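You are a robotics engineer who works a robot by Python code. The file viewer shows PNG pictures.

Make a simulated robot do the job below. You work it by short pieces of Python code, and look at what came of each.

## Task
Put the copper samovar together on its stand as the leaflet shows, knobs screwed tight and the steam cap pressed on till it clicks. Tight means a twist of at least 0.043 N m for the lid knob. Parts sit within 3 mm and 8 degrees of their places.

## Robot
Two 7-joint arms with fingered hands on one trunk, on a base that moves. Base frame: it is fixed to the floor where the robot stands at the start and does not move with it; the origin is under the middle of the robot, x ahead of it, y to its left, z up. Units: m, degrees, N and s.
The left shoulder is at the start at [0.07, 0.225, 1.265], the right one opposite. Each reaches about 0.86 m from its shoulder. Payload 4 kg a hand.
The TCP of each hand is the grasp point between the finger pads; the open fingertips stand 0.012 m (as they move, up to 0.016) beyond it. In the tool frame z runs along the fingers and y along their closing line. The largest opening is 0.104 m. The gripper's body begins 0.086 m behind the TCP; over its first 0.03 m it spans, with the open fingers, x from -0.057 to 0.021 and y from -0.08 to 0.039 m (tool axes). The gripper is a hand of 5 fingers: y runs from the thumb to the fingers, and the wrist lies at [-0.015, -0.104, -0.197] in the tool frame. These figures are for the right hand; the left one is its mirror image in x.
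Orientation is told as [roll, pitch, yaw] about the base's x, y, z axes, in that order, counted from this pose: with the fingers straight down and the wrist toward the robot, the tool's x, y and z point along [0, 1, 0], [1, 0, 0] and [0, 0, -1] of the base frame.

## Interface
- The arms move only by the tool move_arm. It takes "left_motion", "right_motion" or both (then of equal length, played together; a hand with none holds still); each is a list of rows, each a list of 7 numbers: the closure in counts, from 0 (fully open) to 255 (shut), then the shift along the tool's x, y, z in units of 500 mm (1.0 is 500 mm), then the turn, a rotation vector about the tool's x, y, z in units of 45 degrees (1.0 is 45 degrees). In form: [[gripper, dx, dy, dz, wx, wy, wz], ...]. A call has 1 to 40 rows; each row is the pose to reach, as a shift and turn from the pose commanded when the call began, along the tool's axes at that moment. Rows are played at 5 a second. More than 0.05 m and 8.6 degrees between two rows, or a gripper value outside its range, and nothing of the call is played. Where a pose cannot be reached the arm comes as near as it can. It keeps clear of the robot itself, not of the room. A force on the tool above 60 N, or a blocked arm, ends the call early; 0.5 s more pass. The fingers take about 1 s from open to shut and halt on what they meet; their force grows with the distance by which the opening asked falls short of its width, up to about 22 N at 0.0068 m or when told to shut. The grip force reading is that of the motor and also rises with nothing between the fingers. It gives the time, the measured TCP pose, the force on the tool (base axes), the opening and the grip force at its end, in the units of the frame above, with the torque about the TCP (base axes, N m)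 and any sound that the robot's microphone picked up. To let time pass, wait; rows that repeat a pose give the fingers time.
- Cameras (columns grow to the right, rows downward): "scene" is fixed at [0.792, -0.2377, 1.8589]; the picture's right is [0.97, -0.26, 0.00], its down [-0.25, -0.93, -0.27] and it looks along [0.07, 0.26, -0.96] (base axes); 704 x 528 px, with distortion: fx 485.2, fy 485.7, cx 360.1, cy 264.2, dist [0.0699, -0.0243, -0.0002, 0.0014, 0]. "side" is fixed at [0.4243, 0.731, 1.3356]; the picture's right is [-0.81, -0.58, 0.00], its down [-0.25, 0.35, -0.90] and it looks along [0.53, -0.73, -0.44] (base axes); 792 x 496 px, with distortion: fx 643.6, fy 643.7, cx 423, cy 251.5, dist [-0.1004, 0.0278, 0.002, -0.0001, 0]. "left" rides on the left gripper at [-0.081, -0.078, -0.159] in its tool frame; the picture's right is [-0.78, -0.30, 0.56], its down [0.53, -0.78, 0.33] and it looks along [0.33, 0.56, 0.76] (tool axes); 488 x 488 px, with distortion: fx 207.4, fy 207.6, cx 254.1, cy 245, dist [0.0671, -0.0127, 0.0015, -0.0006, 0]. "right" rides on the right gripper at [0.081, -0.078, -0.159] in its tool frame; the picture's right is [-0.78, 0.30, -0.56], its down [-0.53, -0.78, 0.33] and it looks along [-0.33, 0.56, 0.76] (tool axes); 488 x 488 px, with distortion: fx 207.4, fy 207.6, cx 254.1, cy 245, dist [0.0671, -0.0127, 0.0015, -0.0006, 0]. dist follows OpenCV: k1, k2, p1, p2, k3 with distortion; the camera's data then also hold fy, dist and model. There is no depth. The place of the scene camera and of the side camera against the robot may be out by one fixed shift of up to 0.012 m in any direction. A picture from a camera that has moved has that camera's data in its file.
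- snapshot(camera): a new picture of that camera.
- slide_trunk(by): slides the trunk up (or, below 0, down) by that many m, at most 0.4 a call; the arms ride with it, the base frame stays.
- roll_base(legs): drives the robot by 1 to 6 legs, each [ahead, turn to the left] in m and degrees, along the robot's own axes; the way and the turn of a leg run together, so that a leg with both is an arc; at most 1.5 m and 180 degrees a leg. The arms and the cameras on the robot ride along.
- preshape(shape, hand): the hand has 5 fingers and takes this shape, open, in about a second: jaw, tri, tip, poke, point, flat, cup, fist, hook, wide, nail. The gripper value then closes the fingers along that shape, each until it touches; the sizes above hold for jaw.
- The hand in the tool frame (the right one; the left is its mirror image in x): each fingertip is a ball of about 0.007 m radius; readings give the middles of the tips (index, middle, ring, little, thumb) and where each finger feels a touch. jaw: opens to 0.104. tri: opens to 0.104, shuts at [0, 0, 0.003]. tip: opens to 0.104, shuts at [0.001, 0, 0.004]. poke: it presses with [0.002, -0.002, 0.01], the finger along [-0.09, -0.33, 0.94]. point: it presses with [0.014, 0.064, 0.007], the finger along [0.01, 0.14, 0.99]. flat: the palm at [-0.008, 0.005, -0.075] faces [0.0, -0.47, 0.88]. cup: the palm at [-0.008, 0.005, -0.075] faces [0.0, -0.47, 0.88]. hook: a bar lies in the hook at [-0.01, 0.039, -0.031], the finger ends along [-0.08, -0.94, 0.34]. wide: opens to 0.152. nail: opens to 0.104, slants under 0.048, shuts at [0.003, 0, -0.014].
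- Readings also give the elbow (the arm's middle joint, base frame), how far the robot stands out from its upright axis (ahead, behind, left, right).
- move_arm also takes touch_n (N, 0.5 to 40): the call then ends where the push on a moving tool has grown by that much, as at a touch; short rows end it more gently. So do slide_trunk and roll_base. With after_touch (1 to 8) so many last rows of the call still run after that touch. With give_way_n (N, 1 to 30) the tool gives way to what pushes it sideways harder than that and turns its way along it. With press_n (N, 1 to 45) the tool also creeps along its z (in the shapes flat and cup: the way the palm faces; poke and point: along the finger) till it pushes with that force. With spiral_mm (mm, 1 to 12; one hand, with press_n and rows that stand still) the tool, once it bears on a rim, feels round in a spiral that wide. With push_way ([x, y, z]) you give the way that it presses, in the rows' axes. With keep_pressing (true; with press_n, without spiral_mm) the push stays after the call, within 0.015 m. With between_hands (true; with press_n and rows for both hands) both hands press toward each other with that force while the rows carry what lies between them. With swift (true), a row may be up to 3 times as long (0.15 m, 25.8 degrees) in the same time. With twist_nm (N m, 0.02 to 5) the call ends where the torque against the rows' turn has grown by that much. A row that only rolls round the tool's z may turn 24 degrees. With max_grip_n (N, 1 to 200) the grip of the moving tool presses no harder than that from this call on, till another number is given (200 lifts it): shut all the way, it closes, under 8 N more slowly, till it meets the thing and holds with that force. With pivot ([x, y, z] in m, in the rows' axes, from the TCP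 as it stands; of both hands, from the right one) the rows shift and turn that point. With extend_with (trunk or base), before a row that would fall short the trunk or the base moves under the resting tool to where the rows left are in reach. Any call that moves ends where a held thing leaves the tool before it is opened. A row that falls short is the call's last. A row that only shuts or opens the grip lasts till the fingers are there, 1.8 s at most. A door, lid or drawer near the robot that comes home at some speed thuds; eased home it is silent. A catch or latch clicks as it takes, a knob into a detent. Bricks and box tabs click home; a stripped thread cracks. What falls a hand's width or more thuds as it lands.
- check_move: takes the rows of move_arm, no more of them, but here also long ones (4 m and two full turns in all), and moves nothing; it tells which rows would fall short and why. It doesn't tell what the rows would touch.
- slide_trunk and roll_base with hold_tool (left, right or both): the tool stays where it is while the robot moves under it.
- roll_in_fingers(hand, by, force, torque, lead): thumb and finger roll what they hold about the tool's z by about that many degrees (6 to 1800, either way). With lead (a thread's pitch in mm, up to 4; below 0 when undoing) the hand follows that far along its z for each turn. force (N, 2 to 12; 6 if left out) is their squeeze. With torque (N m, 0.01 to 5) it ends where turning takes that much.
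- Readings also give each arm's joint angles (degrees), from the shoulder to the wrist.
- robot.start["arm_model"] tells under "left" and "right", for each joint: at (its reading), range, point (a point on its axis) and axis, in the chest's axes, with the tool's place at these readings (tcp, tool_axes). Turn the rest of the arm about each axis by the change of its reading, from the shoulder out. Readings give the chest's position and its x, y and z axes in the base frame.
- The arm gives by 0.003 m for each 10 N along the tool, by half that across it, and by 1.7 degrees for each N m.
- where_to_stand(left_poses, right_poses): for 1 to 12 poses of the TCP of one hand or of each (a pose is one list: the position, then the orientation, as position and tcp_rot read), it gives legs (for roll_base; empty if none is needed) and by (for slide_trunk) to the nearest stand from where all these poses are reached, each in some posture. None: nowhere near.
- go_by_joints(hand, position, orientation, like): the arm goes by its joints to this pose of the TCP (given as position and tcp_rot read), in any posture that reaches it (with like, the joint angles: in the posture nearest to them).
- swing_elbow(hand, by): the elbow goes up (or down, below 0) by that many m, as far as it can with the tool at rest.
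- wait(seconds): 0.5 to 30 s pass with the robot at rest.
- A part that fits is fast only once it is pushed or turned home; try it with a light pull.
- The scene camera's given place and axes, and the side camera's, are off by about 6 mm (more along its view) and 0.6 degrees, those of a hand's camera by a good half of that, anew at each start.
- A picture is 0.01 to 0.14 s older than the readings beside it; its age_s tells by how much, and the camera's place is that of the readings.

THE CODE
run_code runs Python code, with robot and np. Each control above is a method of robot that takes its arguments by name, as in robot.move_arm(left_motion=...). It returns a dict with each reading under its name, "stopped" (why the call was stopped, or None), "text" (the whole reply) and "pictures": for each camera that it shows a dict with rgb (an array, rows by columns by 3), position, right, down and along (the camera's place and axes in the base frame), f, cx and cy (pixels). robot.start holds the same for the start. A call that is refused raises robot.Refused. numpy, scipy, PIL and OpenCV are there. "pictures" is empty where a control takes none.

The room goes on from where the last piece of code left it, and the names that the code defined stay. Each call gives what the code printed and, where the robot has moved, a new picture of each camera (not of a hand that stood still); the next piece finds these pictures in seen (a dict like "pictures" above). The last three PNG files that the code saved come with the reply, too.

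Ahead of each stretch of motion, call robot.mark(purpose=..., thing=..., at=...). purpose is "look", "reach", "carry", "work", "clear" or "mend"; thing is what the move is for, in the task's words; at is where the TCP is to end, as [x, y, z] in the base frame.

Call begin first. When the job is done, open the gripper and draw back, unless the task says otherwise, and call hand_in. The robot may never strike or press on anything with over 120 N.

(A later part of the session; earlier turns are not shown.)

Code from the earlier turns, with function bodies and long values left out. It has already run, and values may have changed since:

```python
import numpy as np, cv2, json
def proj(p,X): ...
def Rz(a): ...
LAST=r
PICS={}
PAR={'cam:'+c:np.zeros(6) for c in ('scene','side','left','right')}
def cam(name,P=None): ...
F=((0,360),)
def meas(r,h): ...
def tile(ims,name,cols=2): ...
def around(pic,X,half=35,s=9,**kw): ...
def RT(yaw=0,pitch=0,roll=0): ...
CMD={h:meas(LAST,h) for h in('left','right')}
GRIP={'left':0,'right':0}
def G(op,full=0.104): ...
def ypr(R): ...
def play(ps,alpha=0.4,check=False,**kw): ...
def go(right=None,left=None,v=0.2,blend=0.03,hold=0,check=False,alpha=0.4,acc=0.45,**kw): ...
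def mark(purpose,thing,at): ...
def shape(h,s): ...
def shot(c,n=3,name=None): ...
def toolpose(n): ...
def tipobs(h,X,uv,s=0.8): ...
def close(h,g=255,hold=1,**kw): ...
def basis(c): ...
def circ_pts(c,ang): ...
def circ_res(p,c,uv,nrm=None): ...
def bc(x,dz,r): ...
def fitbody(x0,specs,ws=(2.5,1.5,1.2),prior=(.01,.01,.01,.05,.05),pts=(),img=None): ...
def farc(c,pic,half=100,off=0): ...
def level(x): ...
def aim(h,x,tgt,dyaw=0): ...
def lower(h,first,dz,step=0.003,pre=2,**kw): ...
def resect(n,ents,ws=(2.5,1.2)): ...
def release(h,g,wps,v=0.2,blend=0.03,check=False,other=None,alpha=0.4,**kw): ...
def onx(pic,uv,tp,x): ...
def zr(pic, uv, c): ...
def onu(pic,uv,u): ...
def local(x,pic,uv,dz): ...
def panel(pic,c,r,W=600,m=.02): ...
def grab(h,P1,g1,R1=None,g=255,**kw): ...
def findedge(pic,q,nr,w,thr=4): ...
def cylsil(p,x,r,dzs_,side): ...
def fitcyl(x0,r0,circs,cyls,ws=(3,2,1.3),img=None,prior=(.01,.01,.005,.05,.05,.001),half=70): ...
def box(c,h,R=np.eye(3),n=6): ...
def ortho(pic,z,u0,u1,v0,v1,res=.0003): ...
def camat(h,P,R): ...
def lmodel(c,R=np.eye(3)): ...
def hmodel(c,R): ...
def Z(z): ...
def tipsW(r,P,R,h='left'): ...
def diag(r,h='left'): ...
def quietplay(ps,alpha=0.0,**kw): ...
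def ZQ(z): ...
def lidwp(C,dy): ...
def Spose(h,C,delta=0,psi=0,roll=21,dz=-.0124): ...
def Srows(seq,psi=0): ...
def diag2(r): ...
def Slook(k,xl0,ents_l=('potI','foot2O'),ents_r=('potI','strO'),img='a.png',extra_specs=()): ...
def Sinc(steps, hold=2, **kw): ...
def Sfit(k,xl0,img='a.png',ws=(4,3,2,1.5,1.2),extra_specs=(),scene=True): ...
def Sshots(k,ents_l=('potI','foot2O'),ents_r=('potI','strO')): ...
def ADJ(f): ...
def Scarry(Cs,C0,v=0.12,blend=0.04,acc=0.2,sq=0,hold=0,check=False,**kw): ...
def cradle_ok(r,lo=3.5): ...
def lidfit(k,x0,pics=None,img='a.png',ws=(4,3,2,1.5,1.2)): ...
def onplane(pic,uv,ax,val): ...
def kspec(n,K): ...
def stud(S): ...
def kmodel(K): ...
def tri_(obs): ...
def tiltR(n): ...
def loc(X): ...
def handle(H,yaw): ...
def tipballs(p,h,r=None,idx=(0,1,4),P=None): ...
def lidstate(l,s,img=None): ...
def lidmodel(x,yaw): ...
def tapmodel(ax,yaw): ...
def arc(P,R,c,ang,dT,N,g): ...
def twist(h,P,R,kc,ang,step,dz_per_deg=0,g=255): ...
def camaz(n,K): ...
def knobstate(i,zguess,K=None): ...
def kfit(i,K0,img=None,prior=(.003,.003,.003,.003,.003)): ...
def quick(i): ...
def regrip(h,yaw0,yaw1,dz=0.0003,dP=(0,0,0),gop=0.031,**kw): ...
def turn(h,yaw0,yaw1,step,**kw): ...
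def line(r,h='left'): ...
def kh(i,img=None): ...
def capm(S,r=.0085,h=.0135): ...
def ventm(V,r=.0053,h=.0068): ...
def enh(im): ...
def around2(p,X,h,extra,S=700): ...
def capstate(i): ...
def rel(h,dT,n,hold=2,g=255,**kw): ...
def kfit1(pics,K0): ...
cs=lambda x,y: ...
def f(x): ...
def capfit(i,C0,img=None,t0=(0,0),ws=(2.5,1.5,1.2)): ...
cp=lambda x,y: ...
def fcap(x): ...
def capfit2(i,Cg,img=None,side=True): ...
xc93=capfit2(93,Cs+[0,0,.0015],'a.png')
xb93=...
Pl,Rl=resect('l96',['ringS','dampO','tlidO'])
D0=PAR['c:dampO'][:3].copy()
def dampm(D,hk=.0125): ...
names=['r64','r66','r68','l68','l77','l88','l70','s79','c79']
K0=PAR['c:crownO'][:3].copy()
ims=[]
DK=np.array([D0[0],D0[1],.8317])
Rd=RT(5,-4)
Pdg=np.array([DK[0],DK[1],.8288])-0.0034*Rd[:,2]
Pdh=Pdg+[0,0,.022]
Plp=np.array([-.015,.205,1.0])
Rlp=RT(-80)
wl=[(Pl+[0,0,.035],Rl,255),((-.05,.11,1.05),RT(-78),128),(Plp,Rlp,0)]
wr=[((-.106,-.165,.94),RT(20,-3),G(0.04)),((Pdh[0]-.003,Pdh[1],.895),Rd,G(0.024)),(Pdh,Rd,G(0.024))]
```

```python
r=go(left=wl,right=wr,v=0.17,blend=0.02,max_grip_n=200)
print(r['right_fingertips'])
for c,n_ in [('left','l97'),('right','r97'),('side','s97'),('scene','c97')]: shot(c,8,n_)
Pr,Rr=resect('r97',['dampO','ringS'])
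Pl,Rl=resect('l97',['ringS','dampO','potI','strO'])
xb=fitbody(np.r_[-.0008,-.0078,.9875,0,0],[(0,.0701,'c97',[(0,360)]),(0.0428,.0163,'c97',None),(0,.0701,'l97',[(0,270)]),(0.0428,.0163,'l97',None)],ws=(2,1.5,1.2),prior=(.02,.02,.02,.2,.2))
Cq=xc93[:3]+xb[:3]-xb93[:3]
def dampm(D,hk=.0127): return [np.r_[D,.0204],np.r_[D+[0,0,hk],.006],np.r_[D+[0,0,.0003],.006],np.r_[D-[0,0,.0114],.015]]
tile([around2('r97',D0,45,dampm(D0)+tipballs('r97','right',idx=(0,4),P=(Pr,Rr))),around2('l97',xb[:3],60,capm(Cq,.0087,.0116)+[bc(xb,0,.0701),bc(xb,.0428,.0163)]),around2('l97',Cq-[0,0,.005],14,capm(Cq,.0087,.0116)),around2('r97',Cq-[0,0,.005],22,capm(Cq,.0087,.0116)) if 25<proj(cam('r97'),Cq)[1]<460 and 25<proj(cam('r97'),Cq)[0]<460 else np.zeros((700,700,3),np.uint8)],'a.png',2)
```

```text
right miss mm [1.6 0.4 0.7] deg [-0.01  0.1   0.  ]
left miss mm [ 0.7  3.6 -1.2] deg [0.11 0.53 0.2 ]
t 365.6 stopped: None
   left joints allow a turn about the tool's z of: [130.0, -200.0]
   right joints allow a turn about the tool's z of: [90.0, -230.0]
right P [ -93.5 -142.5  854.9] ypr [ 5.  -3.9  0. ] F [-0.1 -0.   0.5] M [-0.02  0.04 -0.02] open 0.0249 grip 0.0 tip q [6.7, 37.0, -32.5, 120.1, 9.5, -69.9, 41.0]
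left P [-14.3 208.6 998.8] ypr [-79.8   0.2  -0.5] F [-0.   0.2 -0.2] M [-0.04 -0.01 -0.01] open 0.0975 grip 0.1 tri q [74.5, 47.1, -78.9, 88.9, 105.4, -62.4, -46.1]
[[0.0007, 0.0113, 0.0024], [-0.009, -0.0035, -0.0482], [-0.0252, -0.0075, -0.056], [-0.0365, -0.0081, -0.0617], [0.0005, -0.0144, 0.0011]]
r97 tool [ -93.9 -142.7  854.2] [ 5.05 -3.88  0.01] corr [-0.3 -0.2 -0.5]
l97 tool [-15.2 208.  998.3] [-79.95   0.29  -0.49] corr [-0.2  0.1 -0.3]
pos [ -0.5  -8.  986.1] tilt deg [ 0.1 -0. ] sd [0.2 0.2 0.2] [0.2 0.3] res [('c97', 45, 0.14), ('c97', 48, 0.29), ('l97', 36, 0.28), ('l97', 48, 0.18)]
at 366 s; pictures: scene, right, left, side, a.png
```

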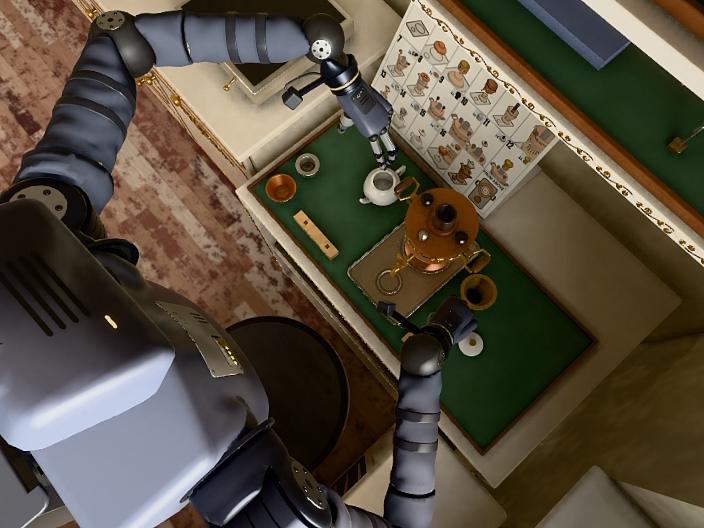

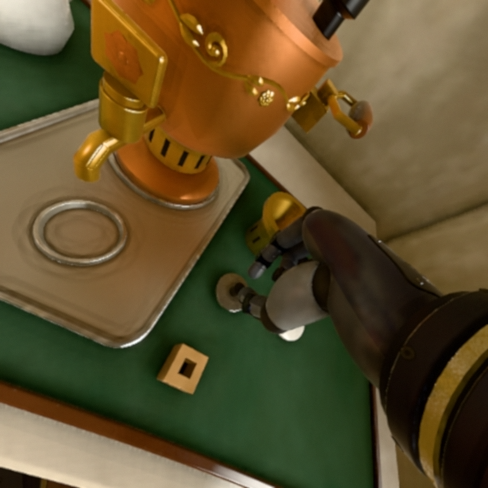

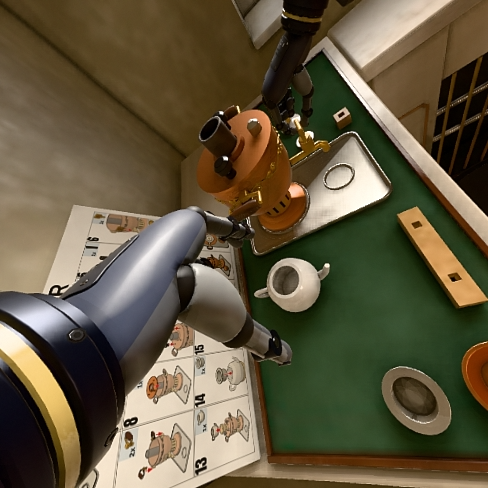

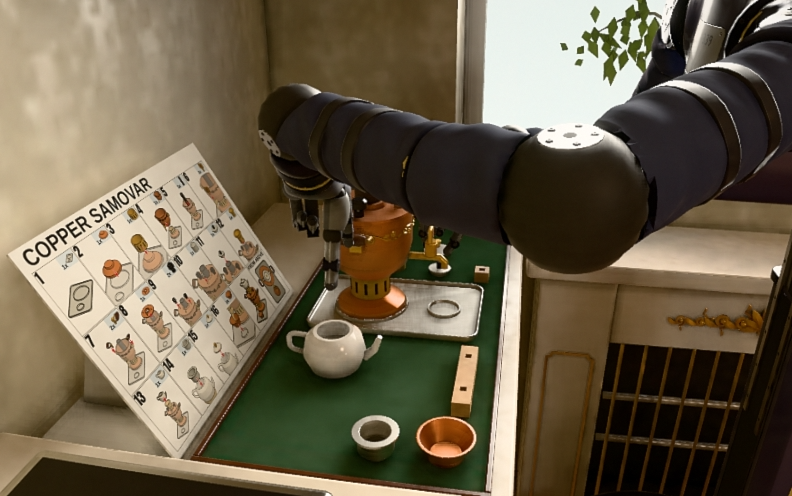

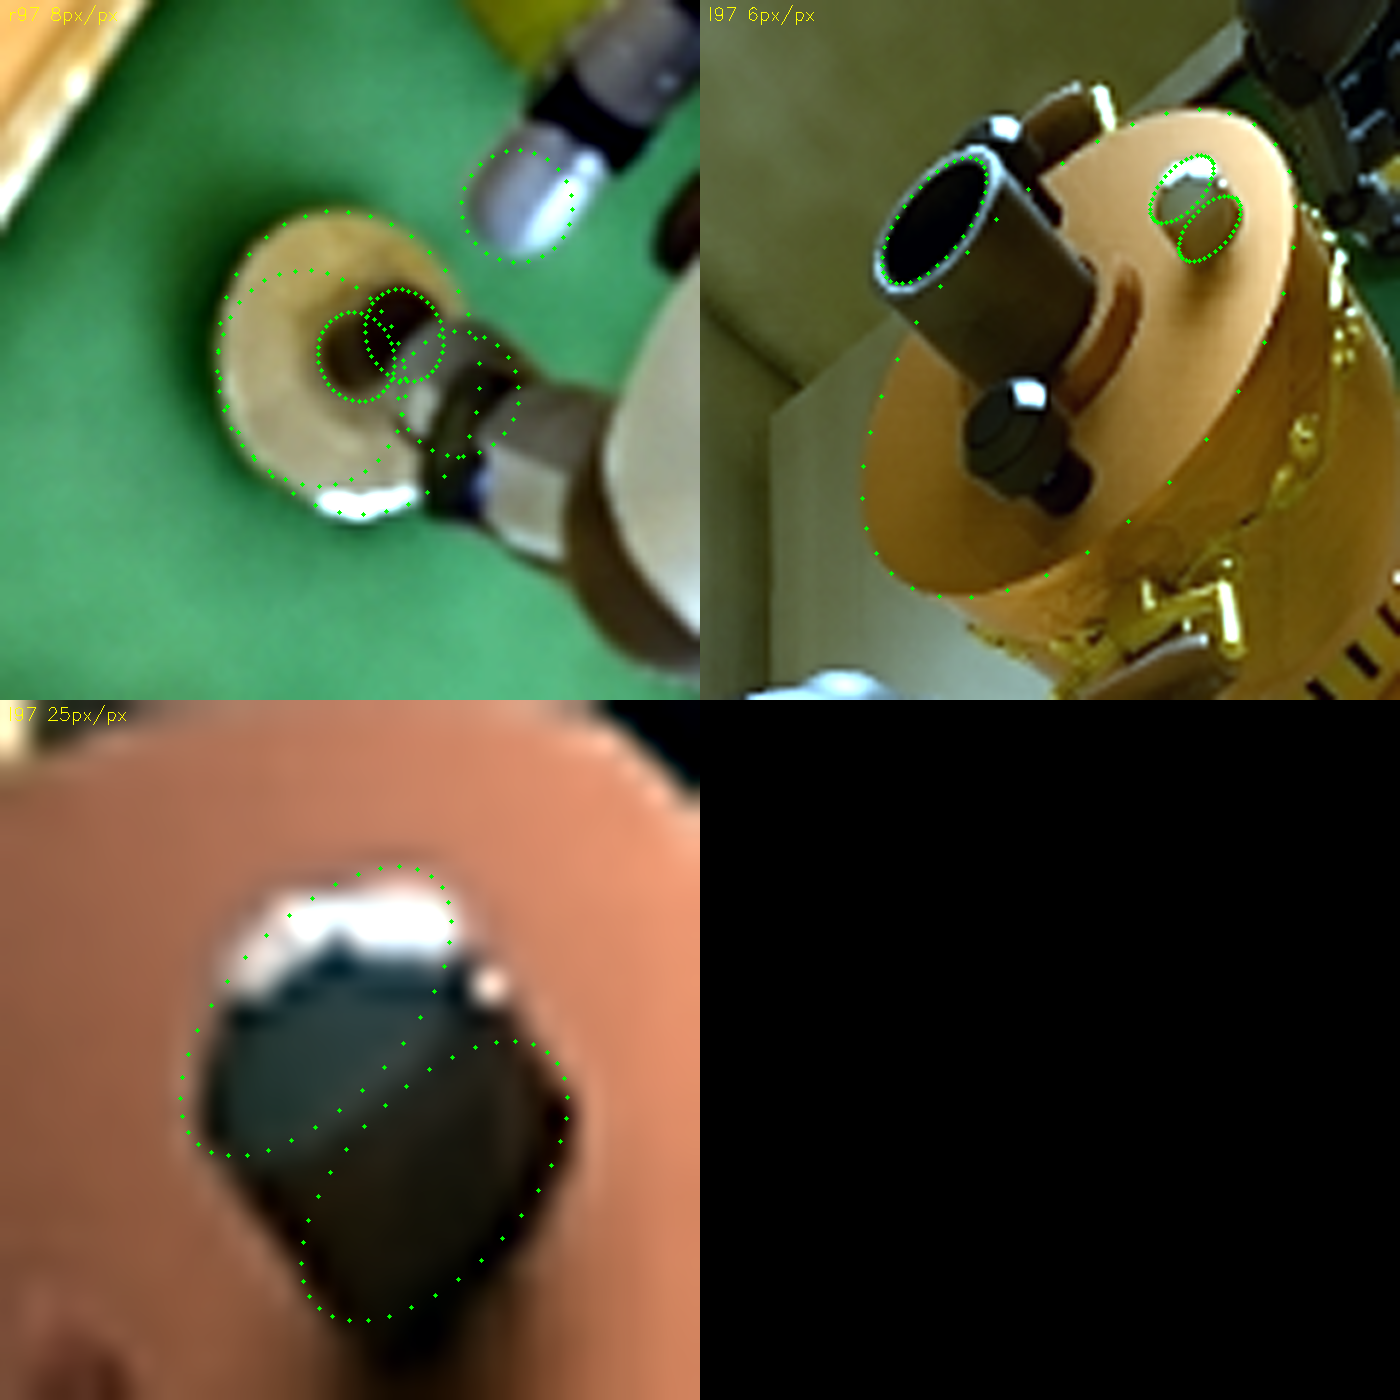

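```python
CMD['right']=(Pr,Rr)
mark('reach','damper',Pdg)
ps=[(Pr+(Pdg-Pr)*np.array(f),Rd,G(0.024)) for f in[(.7,.7,.2),(1,1,.45),(1,1,.7),(1,1,.88),(1,1,1)]]
r=play({'right':ps},0.0,touch_n=2.5);print(r['right_fingertips'])
shot('right',8,'r98');Pr,Rr=resect('r98',['dampO','ringS'])
ft=np.array(r['right_fingertips']);print([((Pr+Rr@ft[i]-DK)*1e3).round(1) for i in(0,4)])
tile([around2('r98',D0,45,dampm(D0)+tipballs('r98','right',idx=(0,4),P=(Pr,Rr)))],'a.png',1)
```

```text
right miss mm [-1.  -1.  -1.3] deg [0.08 0.21 0.01]
t 367.1 stopped: None
   right joints allow a turn about the tool's z of: [100.0, -230.0]
right P [ -96.1 -143.9  830.9] ypr [ 5.  -3.8  0.1] F [-0.1  0.2 -1.1] M [ 0.02 -0.03  0.03] open 0.025 grip 0.2 tip q [5.1, 36.3, -33.1, 117.1, 7.5, -66.1, 41.3]
[[0.0007, 0.0188, 0.0034], [-0.0089, -0.0043, -0.0466], [-0.0246, -0.007, -0.0544], [-0.0365, -0.0081, -0.0617], [-0.0002, -0.0205, 0.0026]]
r98 tool [ -95.2 -143.4  831.3] [ 5.11 -3.83  0.01] corr [0.5 0.3 0.2]
[array([18.6,  1.8, -2.6]), array([-20.4,  -2.6,  -4.4])]
at 367 s; pictures: scene, right, side, a.png
```

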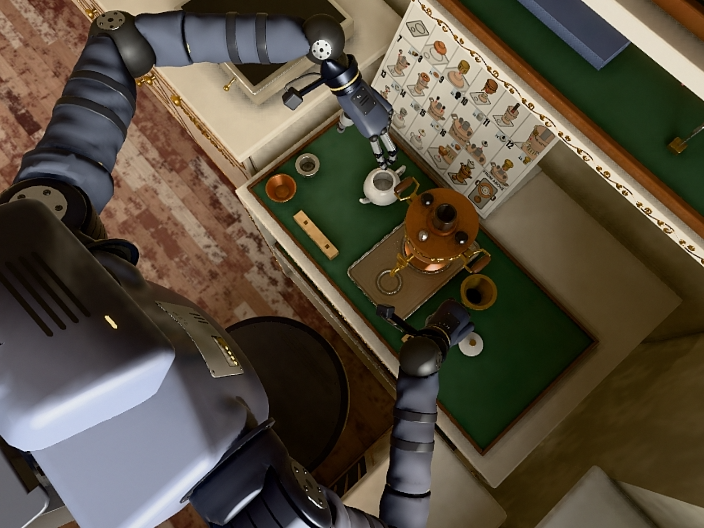

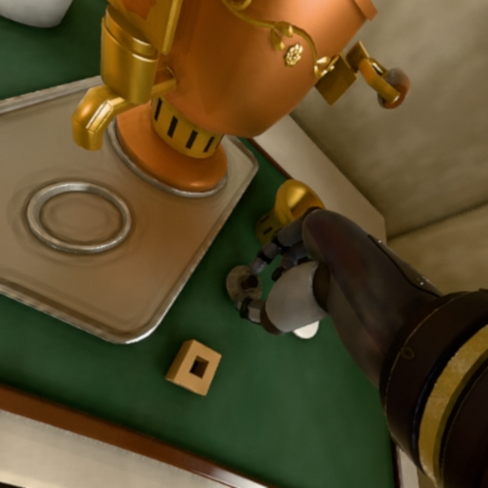

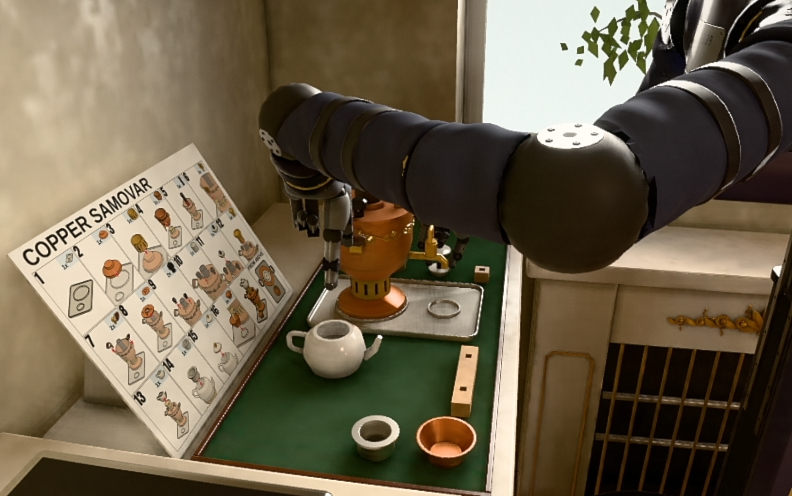

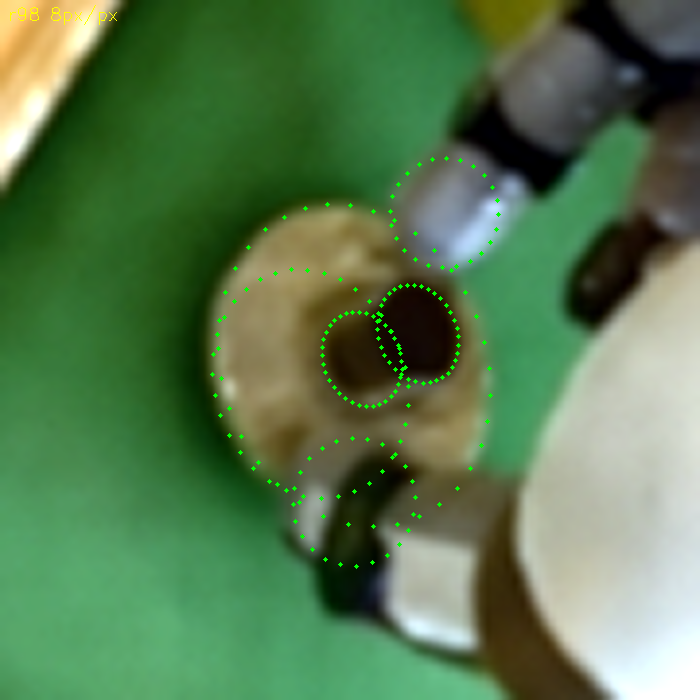

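```python
CMD['right']=(Pr,Rr)
r=grab('right',Pr+[.0008,.0004,.0014],G(0.024),Rd,max_grip_n=8)
shot('right',8,'r99');Pr,Rr=resect('r99',['ringS',('foot2O',[(150,300)])])
ft=np.array(r['right_fingertips']);print([((Pr+Rr@ft[i]-DK)*1e3).round(1) for i in(0,4)])
tile([around2('r99',D0,45,dampm(D0)+tipballs('r99','right',idx=(0,4),P=(Pr,Rr)))],'a.png',1)
```

```text
right miss mm [-0.6 -1.8  0.3] deg [0.08 0.21 0.01]
t 371.0 stopped: None
   right_touch: [[0.0007, 0.0073, 0.0023], -, -, -, [0.0009, -0.0059, 0.0024]]
   right joints allow a turn about the tool's z of: [100.0, -230.0]
right P [ -95.  -144.8  833. ] ypr [ 5.  -3.8  0.1] F [0.  0.5 0. ] M [0.02 0.01 0.  ] open 0.0102 grip 8.1 tip q [5.2, 36.4, -33.0, 117.1, 7.7, -66.2, 41.2]
[[0.0008, 0.0111, 0.004], [-0.0096, -0.004, -0.0523], [-0.0257, -0.0071, -0.06], [-0.0362, -0.0066, -0.0664], [0.0003, -0.0121, 0.0022]]
r99 tool [ -94.6 -144.3  832.6] [ 5.04 -3.8   0.06] corr [ 0.1 -0.2 -0.4]
[array([11.5,  0.4, -2.3]), array([-11.6,  -2.1,  -2.1])]
at 371 s; pictures: scene, right, side, a.png
```

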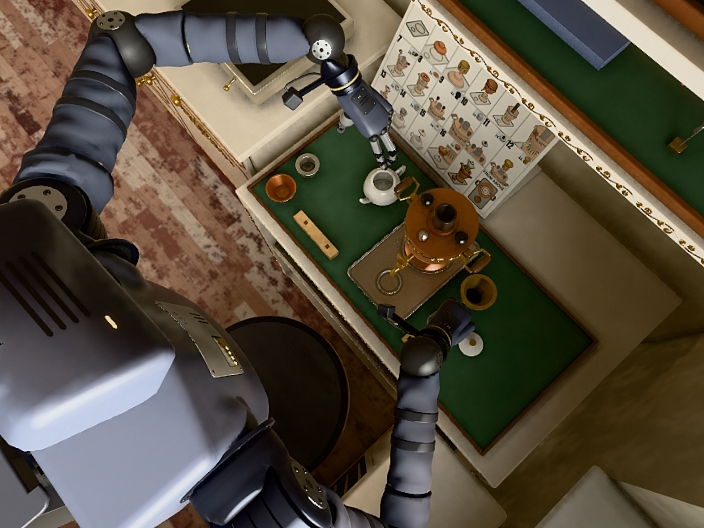

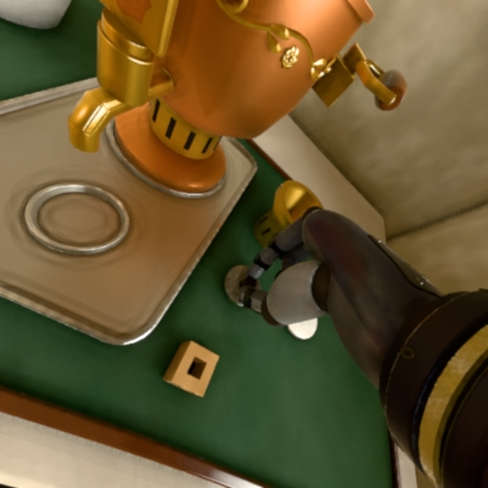

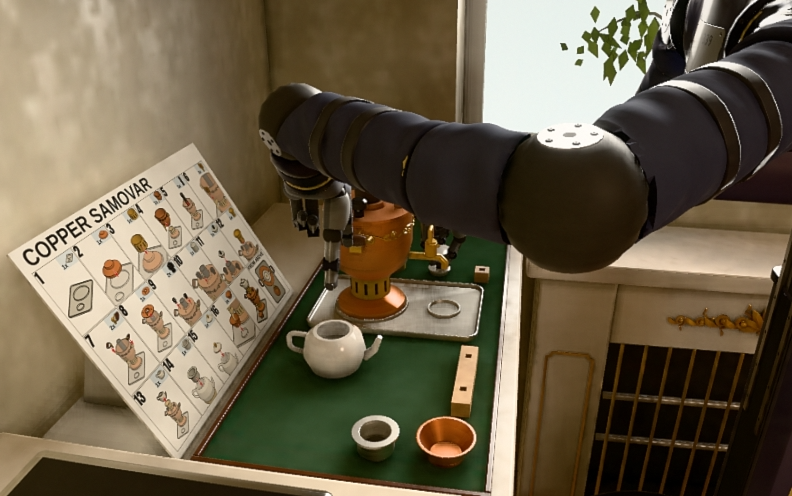

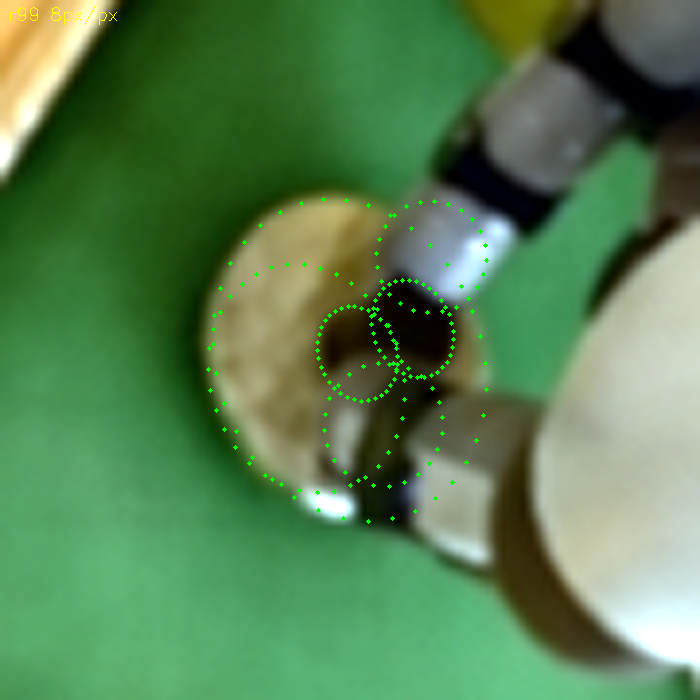

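```python
CMD['right']=(Pr,Rr)
dT=Rr.T@(D0-Pr);print(dT)
PT=np.array([-.0006,-.0079,1.0298])
Rh=Rz(25)@Rr
Ph=PT+[0,0,.0114+.009]-Rh@dT
mark('carry','damper',Ph)
wr=[(Pr+[0,0,.06],Rr),((-.097,-.14,1.03),Rz(10)@Rr),((-.05,-.07,1.085),Rh),(Ph+[-.003,-.004,.014],Rh),(Ph,Rh)]
r=go(right=wr,v=0.2,blend=0.03);print(r['right_fingertips'])
for c,n_ in [('left','l100'),('right','r100')]: shot(c,8,n_)
PAR['c:lid3O'][:3]=[-.0006,-.0079,.9870];PAR['c:pipeI'][:3]=[-.0006,-.0079,1.0298]
Pl,Rl=resect('l100',['ringS','potI','strO',('lid3O',[(0,270)])])
Pr,Rr=resect('r100',['ringS','tlidO','crownO',('lid3O',[(60,330)])])
Dq=Pr+Rr@dT;print(Dq)
tile([around2(q,Dq-[0,0,.012],h,dampm(Dq)+[PAR['c:pipeI'],np.r_[PAR['c:pipeI'][:3],.0195]]) for q,h in[('r100',45),('l100',32)]],'a.png',2)
```

```text
[ 0.0014 -0.0011  0.0136]
right miss mm [-1.7  1.5  1.2] deg [ 0.09 -0.29 -0.24]
t 374.1 stopped: None
   right_touch: [[0.0014, 0.0073, 0.0037], -, -, -, [0.0021, -0.0057, 0.0025]]
   right joints allow a turn about the tool's z of: [50.0, -190.0]
right P [  -1.5   -7.5 1065. ] ypr [29.8 -4.1  0. ] F [-0.7  0.7 -0.4] M [-0.    0.02 -0.02] open 0.0085 grip 8.0 tip q [49.0, 20.3, -38.5, 108.5, 37.3, -90.9, 22.1]
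[[0.0008, 0.0111, 0.004], [-0.0076, -0.0018, -0.059], [-0.0249, -0.0035, -0.0661], [-0.0371, -0.0058, -0.0701], [0.0022, -0.0106, 0.0033]]
l100 tool [-15.2 207.4 998.2] [-79.97   0.38  -0.41] corr [-0.9  0.4  0.1]
r100 tool [  -0.9   -7.3 1064.3] [29.99 -4.11 -0.07] corr [ 0.1 -0.2 -0.3]
[-0.0017 -0.0062  1.0507]
at 375 s; pictures: scene, right, side, a.png
```

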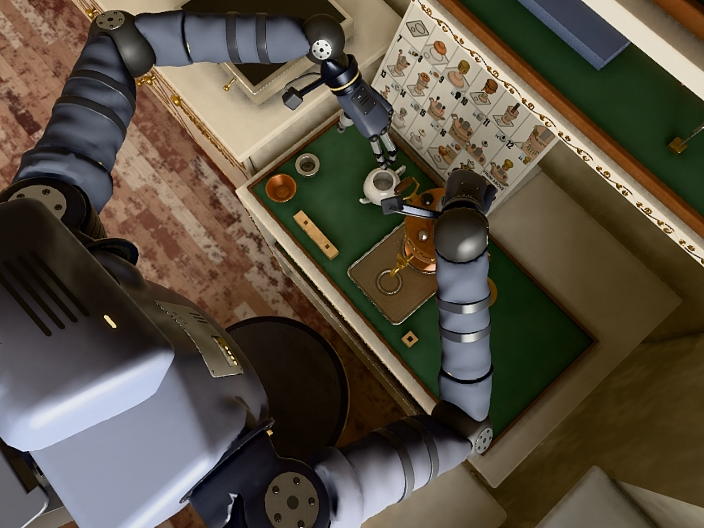

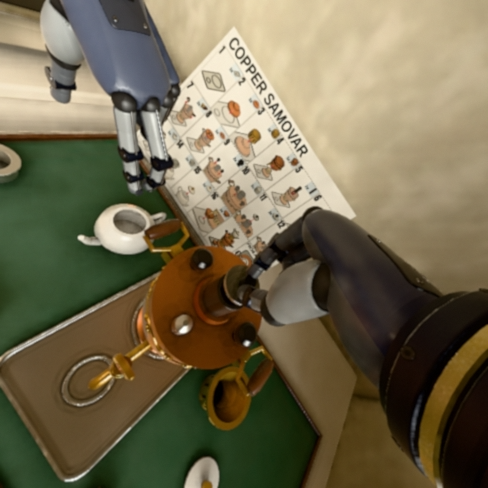

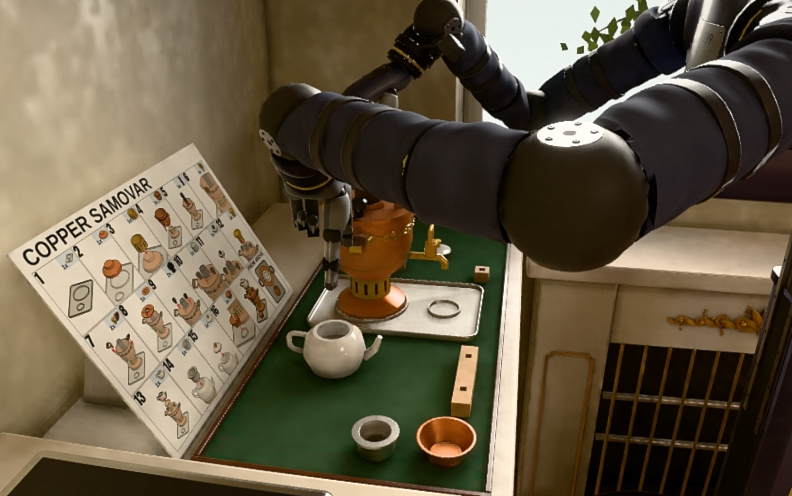

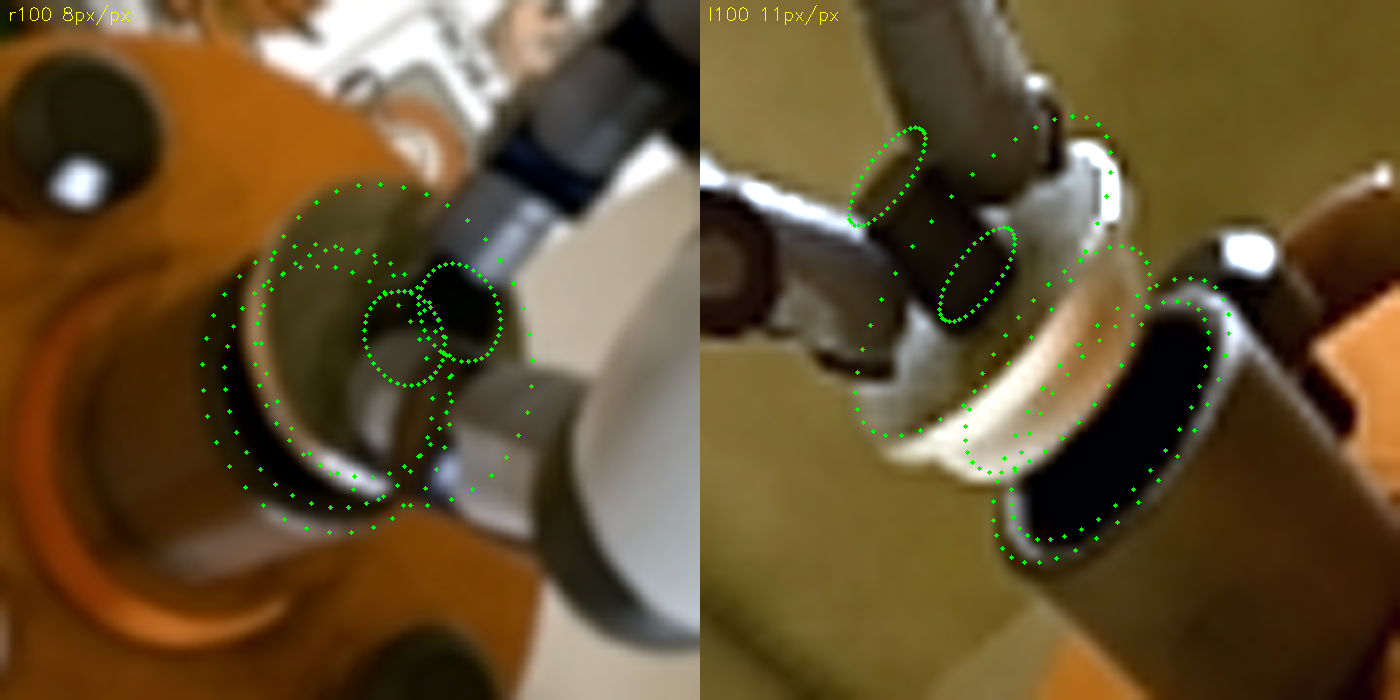

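```python
a=camaz('r100',Dq);b=camaz('l100',Dq)
xp=fitbody(np.r_[PT,0,0],[(0,.0163,'l100',((b-120,b+120),)),(0,.0195,'l100',((b-100,b+100),),dict(thr=3)),(0,.0163,'r100',((a-60,a+60),),dict(thr=3))],ws=(1.5,1.2),prior=(.003,.003,.002,.003,.003))
xd=fitbody(np.r_[Dq+[0,0.0005,-.0015],0,0],[(0,.0203,'r100',((a-130,a+80),),dict(thr=3)),(0,.0203,'l100',((b-125,b-80),(b+80,b+125)),dict(thr=3)),(-.0102,.0148,'l100',((b-85,b+85),),dict(thr=3)),(.0124,.0058,'l100',F,dict(thr=2,n=24))],ws=(2,1.5,1.2),prior=(.003,.003,.003,.05,.05),img='a.png')
print((bc(xd,-.0102,0)[:3]-xp[:3])*1e3)
```

```text
pos [  -0.4   -7.5 1029.3] tilt deg [ 0. -0.] sd [0.2 0.5 0.4] [0.2 0.2] res [('l100', 30, 0.39), ('l100', 27, 0.76), ('r100', 15, 0.18)]
pos [  -1.4   -5.2 1049.9] tilt deg [-6.3  0.5] sd [0.2 0.3 0.2] [1.4 1.3] res [('r100', 27, 0.3), ('l100', 12, 0.45), ('l100', 23, 0.14), ('l100', 22, 0.33)]
[ 0.0997  2.2397 10.4625]
at 375 s; pictures: a.png
```

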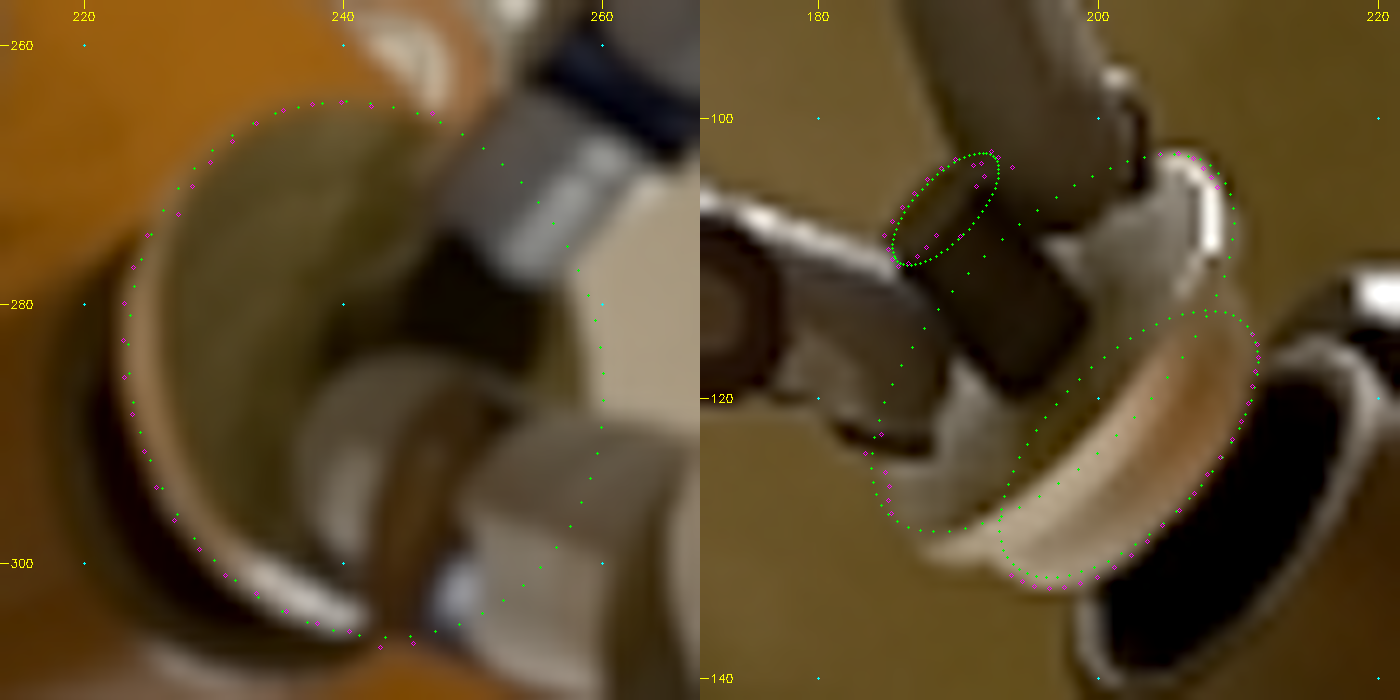

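```python
CMD['right']=(Pr,Rr)
x=np.r_[xd[:3],xd[3]*0.85,xd[4]*0.85]
first=aim('right',x,(xp[0]-.0002,xp[1],1.0455))
print(first[0],ypr(first[1]))
mark('carry','damper',first[0]-[0,0,.014])
r=lower('right',first,0.0165,0.0024,pre=2,touch_n=2.2);print(r['right_fingertips'])
for c,n_ in [('left','l101'),('right','r101')]: shot(c,8,n_)
Pl,Rl=resect('l101',['ringS','potI','strO',('lid3O',[(0,270)])])
Pr,Rr=resect('r101',['ringS','tlidO',('lid3O',[(60,330)])])
Dq=np.r_[xp[:2],xp[2]+.0026]
tile([around2(q,Dq-[0,0,.004],h,dampm(Dq)[:3]+[np.r_[xp[:3],.0195]]) for q,h in[('r101',45),('l101',28)]],'a.png',2)
```

```text
[ 0.0012 -0.0098  1.0598] [29.8849  0.2886  2.9786]
right miss mm [0.  0.  4.1] deg [ 0.11 -0.15 -0.18]
t 376.9 stopped: None
   right_touch: [[0.0009, 0.0062, 0.0035], -, -, -, [0.0023, -0.0061, 0.0023]]
   right joints allow a turn about the tool's z of: [50.0, -180.0]
right P [   1.2   -9.7 1047.4] ypr [29.7  0.1  3. ] F [-0.6 -0.7  0.6] M [0.01 0.   0.  ] open 0.0096 grip 8.1 tip q [48.5, 19.8, -37.8, 104.1, 40.4, -91.0, 20.9]
[[0.0022, 0.0107, 0.0039], [-0.0076, -0.0018, -0.059], [-0.0249, -0.0035, -0.0661], [-0.0371, -0.0058, -0.0701], [0.0012, -0.0118, 0.0035]]
l101 tool [-15.5 207.4 998.3] [-79.97   0.37  -0.4 ] corr [-0.9  0.3  0.2]
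r101 tool [   1.3  -10.2 1045.8] [29.74  0.16  3.  ] corr [-0.5 -0.2 -1. ]
at 378 s; pictures: scene, right, side, a.png
```

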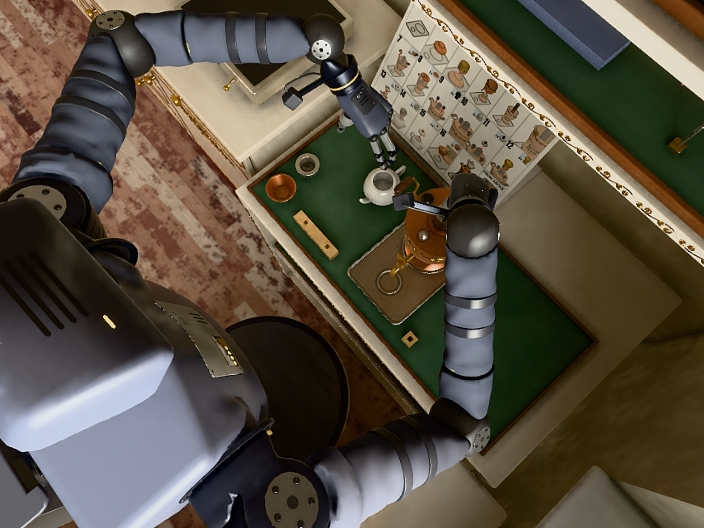

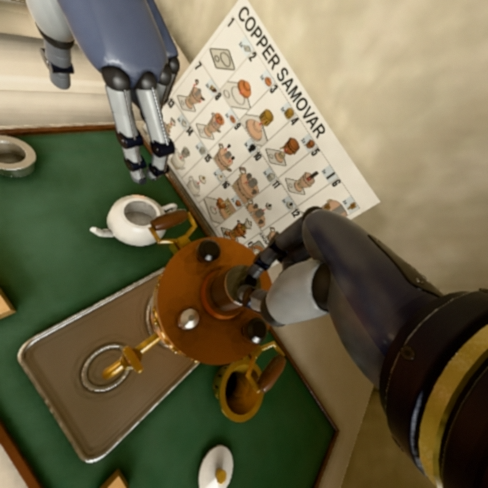

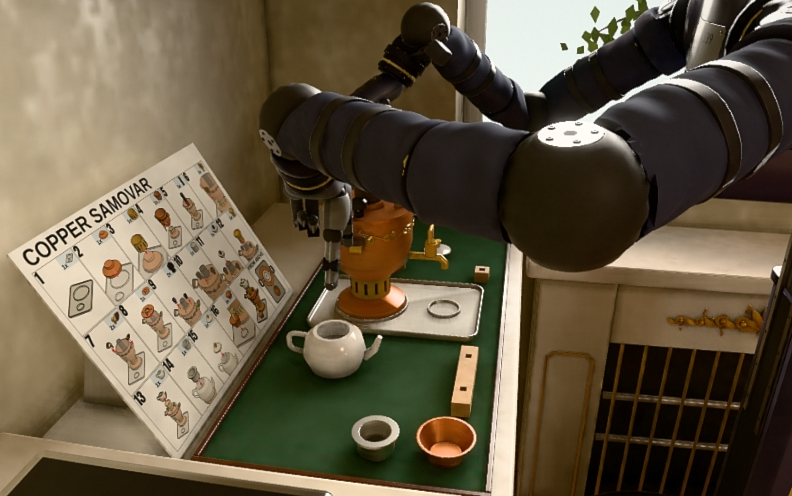

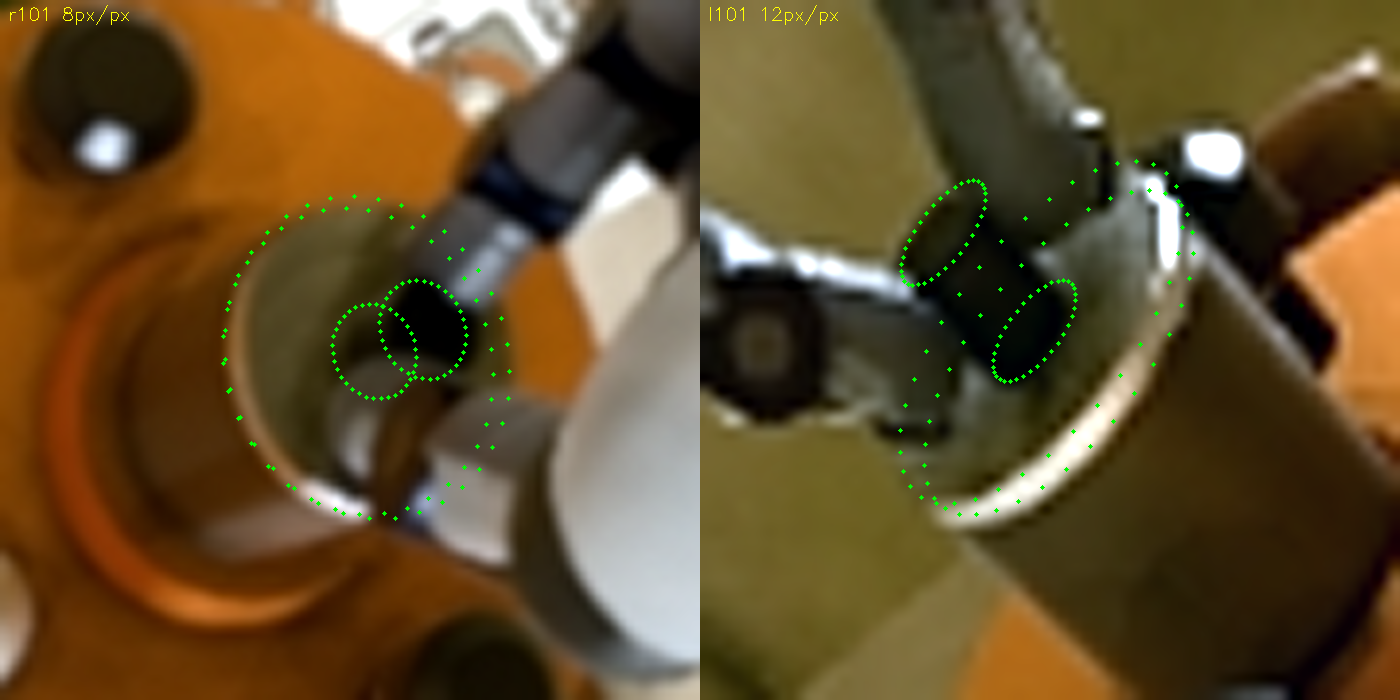

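```python
import inspect
for k in PAR:
    if k.startswith('c:'): print(k,(np.array(PAR[k])*1e3).round(1))
ims=[panel('l97',c,2,W=450) for c in range(4)]+[panel('l97',c,1,W=450) for c in (4,5)]
tile(ims,'pan.png',3)
ims=[panel('side1',c,2,W=450) for c in range(4)]+[panel('side1',c,1,W=450) for c in (4,5)]
tile(ims,'pan2.png',3)
```

```text
c:lidO [ 29.8 290.2 817.9  70.3]
c:lidI [ 29.8 290.3 826.1  20.3]
c:strO [-85.  322.1 835.9  28.3]
c:strI [-85.  322.2 835.9  18.7]
c:bowlO [-168.   316.1  834.8   35.2]
c:potI [ 10.6 166.5 867.3  22.7]
c:crownO [  -4.6 -151.7  872.1   38.1]
c:crownI [  -4.6 -152.   870.6   29. ]
c:neckO [-164.2 -208.5  844.3   32.7]
c:neckI [-164.2 -208.4  844.4   28. ]
c:footT [-143.  -322.7  844.8   26.9]
c:footO [-142.9 -322.7  820.5   55.1]
c:bodyO [  51.  -293.2  927.6   68. ]
c:pipeO [  90.3 -140.6  957.3   19.9]
c:dampO [ -94.9 -142.9  819.    20.4]
c:tlidO [ -79.  -222.5  817.4   26.2]
c:ringB [ -0.3  -7.2 812.5  58.4]
c:ringS [-121.    -8.5  812.5   25.5]
c:foot2T [ -1.2  -7.4 848.1  26.6]
c:foot2O [ -1.1  -7.5 823.6  54.9]
c:neck2O [ -1.1  -7.4 873.8  32.4]
c:neck2I [ -1.1  -7.5 873.9  28.8]
c:sockO [  51.1 -293.2  843.7   24.5]
c:bodyI [  51.  -293.1  927.8   63.9]
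c:body2O [ -1.8  -8.1 983.6  67.9]
c:body2I [ -1.8  -8.1 983.6  64.3]
c:sock2O [ -1.9  -8.  893.4  27.1]
c:sock2I [ -1.8  -8.1 893.4  22.6]
c:lid2I [-176.8  180.2  848.3   20.6]
c:lid2O [-176.7  180.1  840.2   70.3]
c:lid3O [ -0.6  -7.9 987.   70.1]
c:pipeT [  -1.3   -8.  1029.7   19.5]
c:pipeI [  -0.6   -7.9 1029.8   16.3]
c:k1T [-83.2 182.2 834.6   7.5]
c:k1S [-83.  182.  830.2  12. ]
c:k2T [-82.5 127.5 834.5   7.5]
c:k2S [-82.3 127.2 830.3  12. ]
c:cap [102.6 102.5 819.1   8.5]
at 378 s; pictures: pan.png, pan2.png
```

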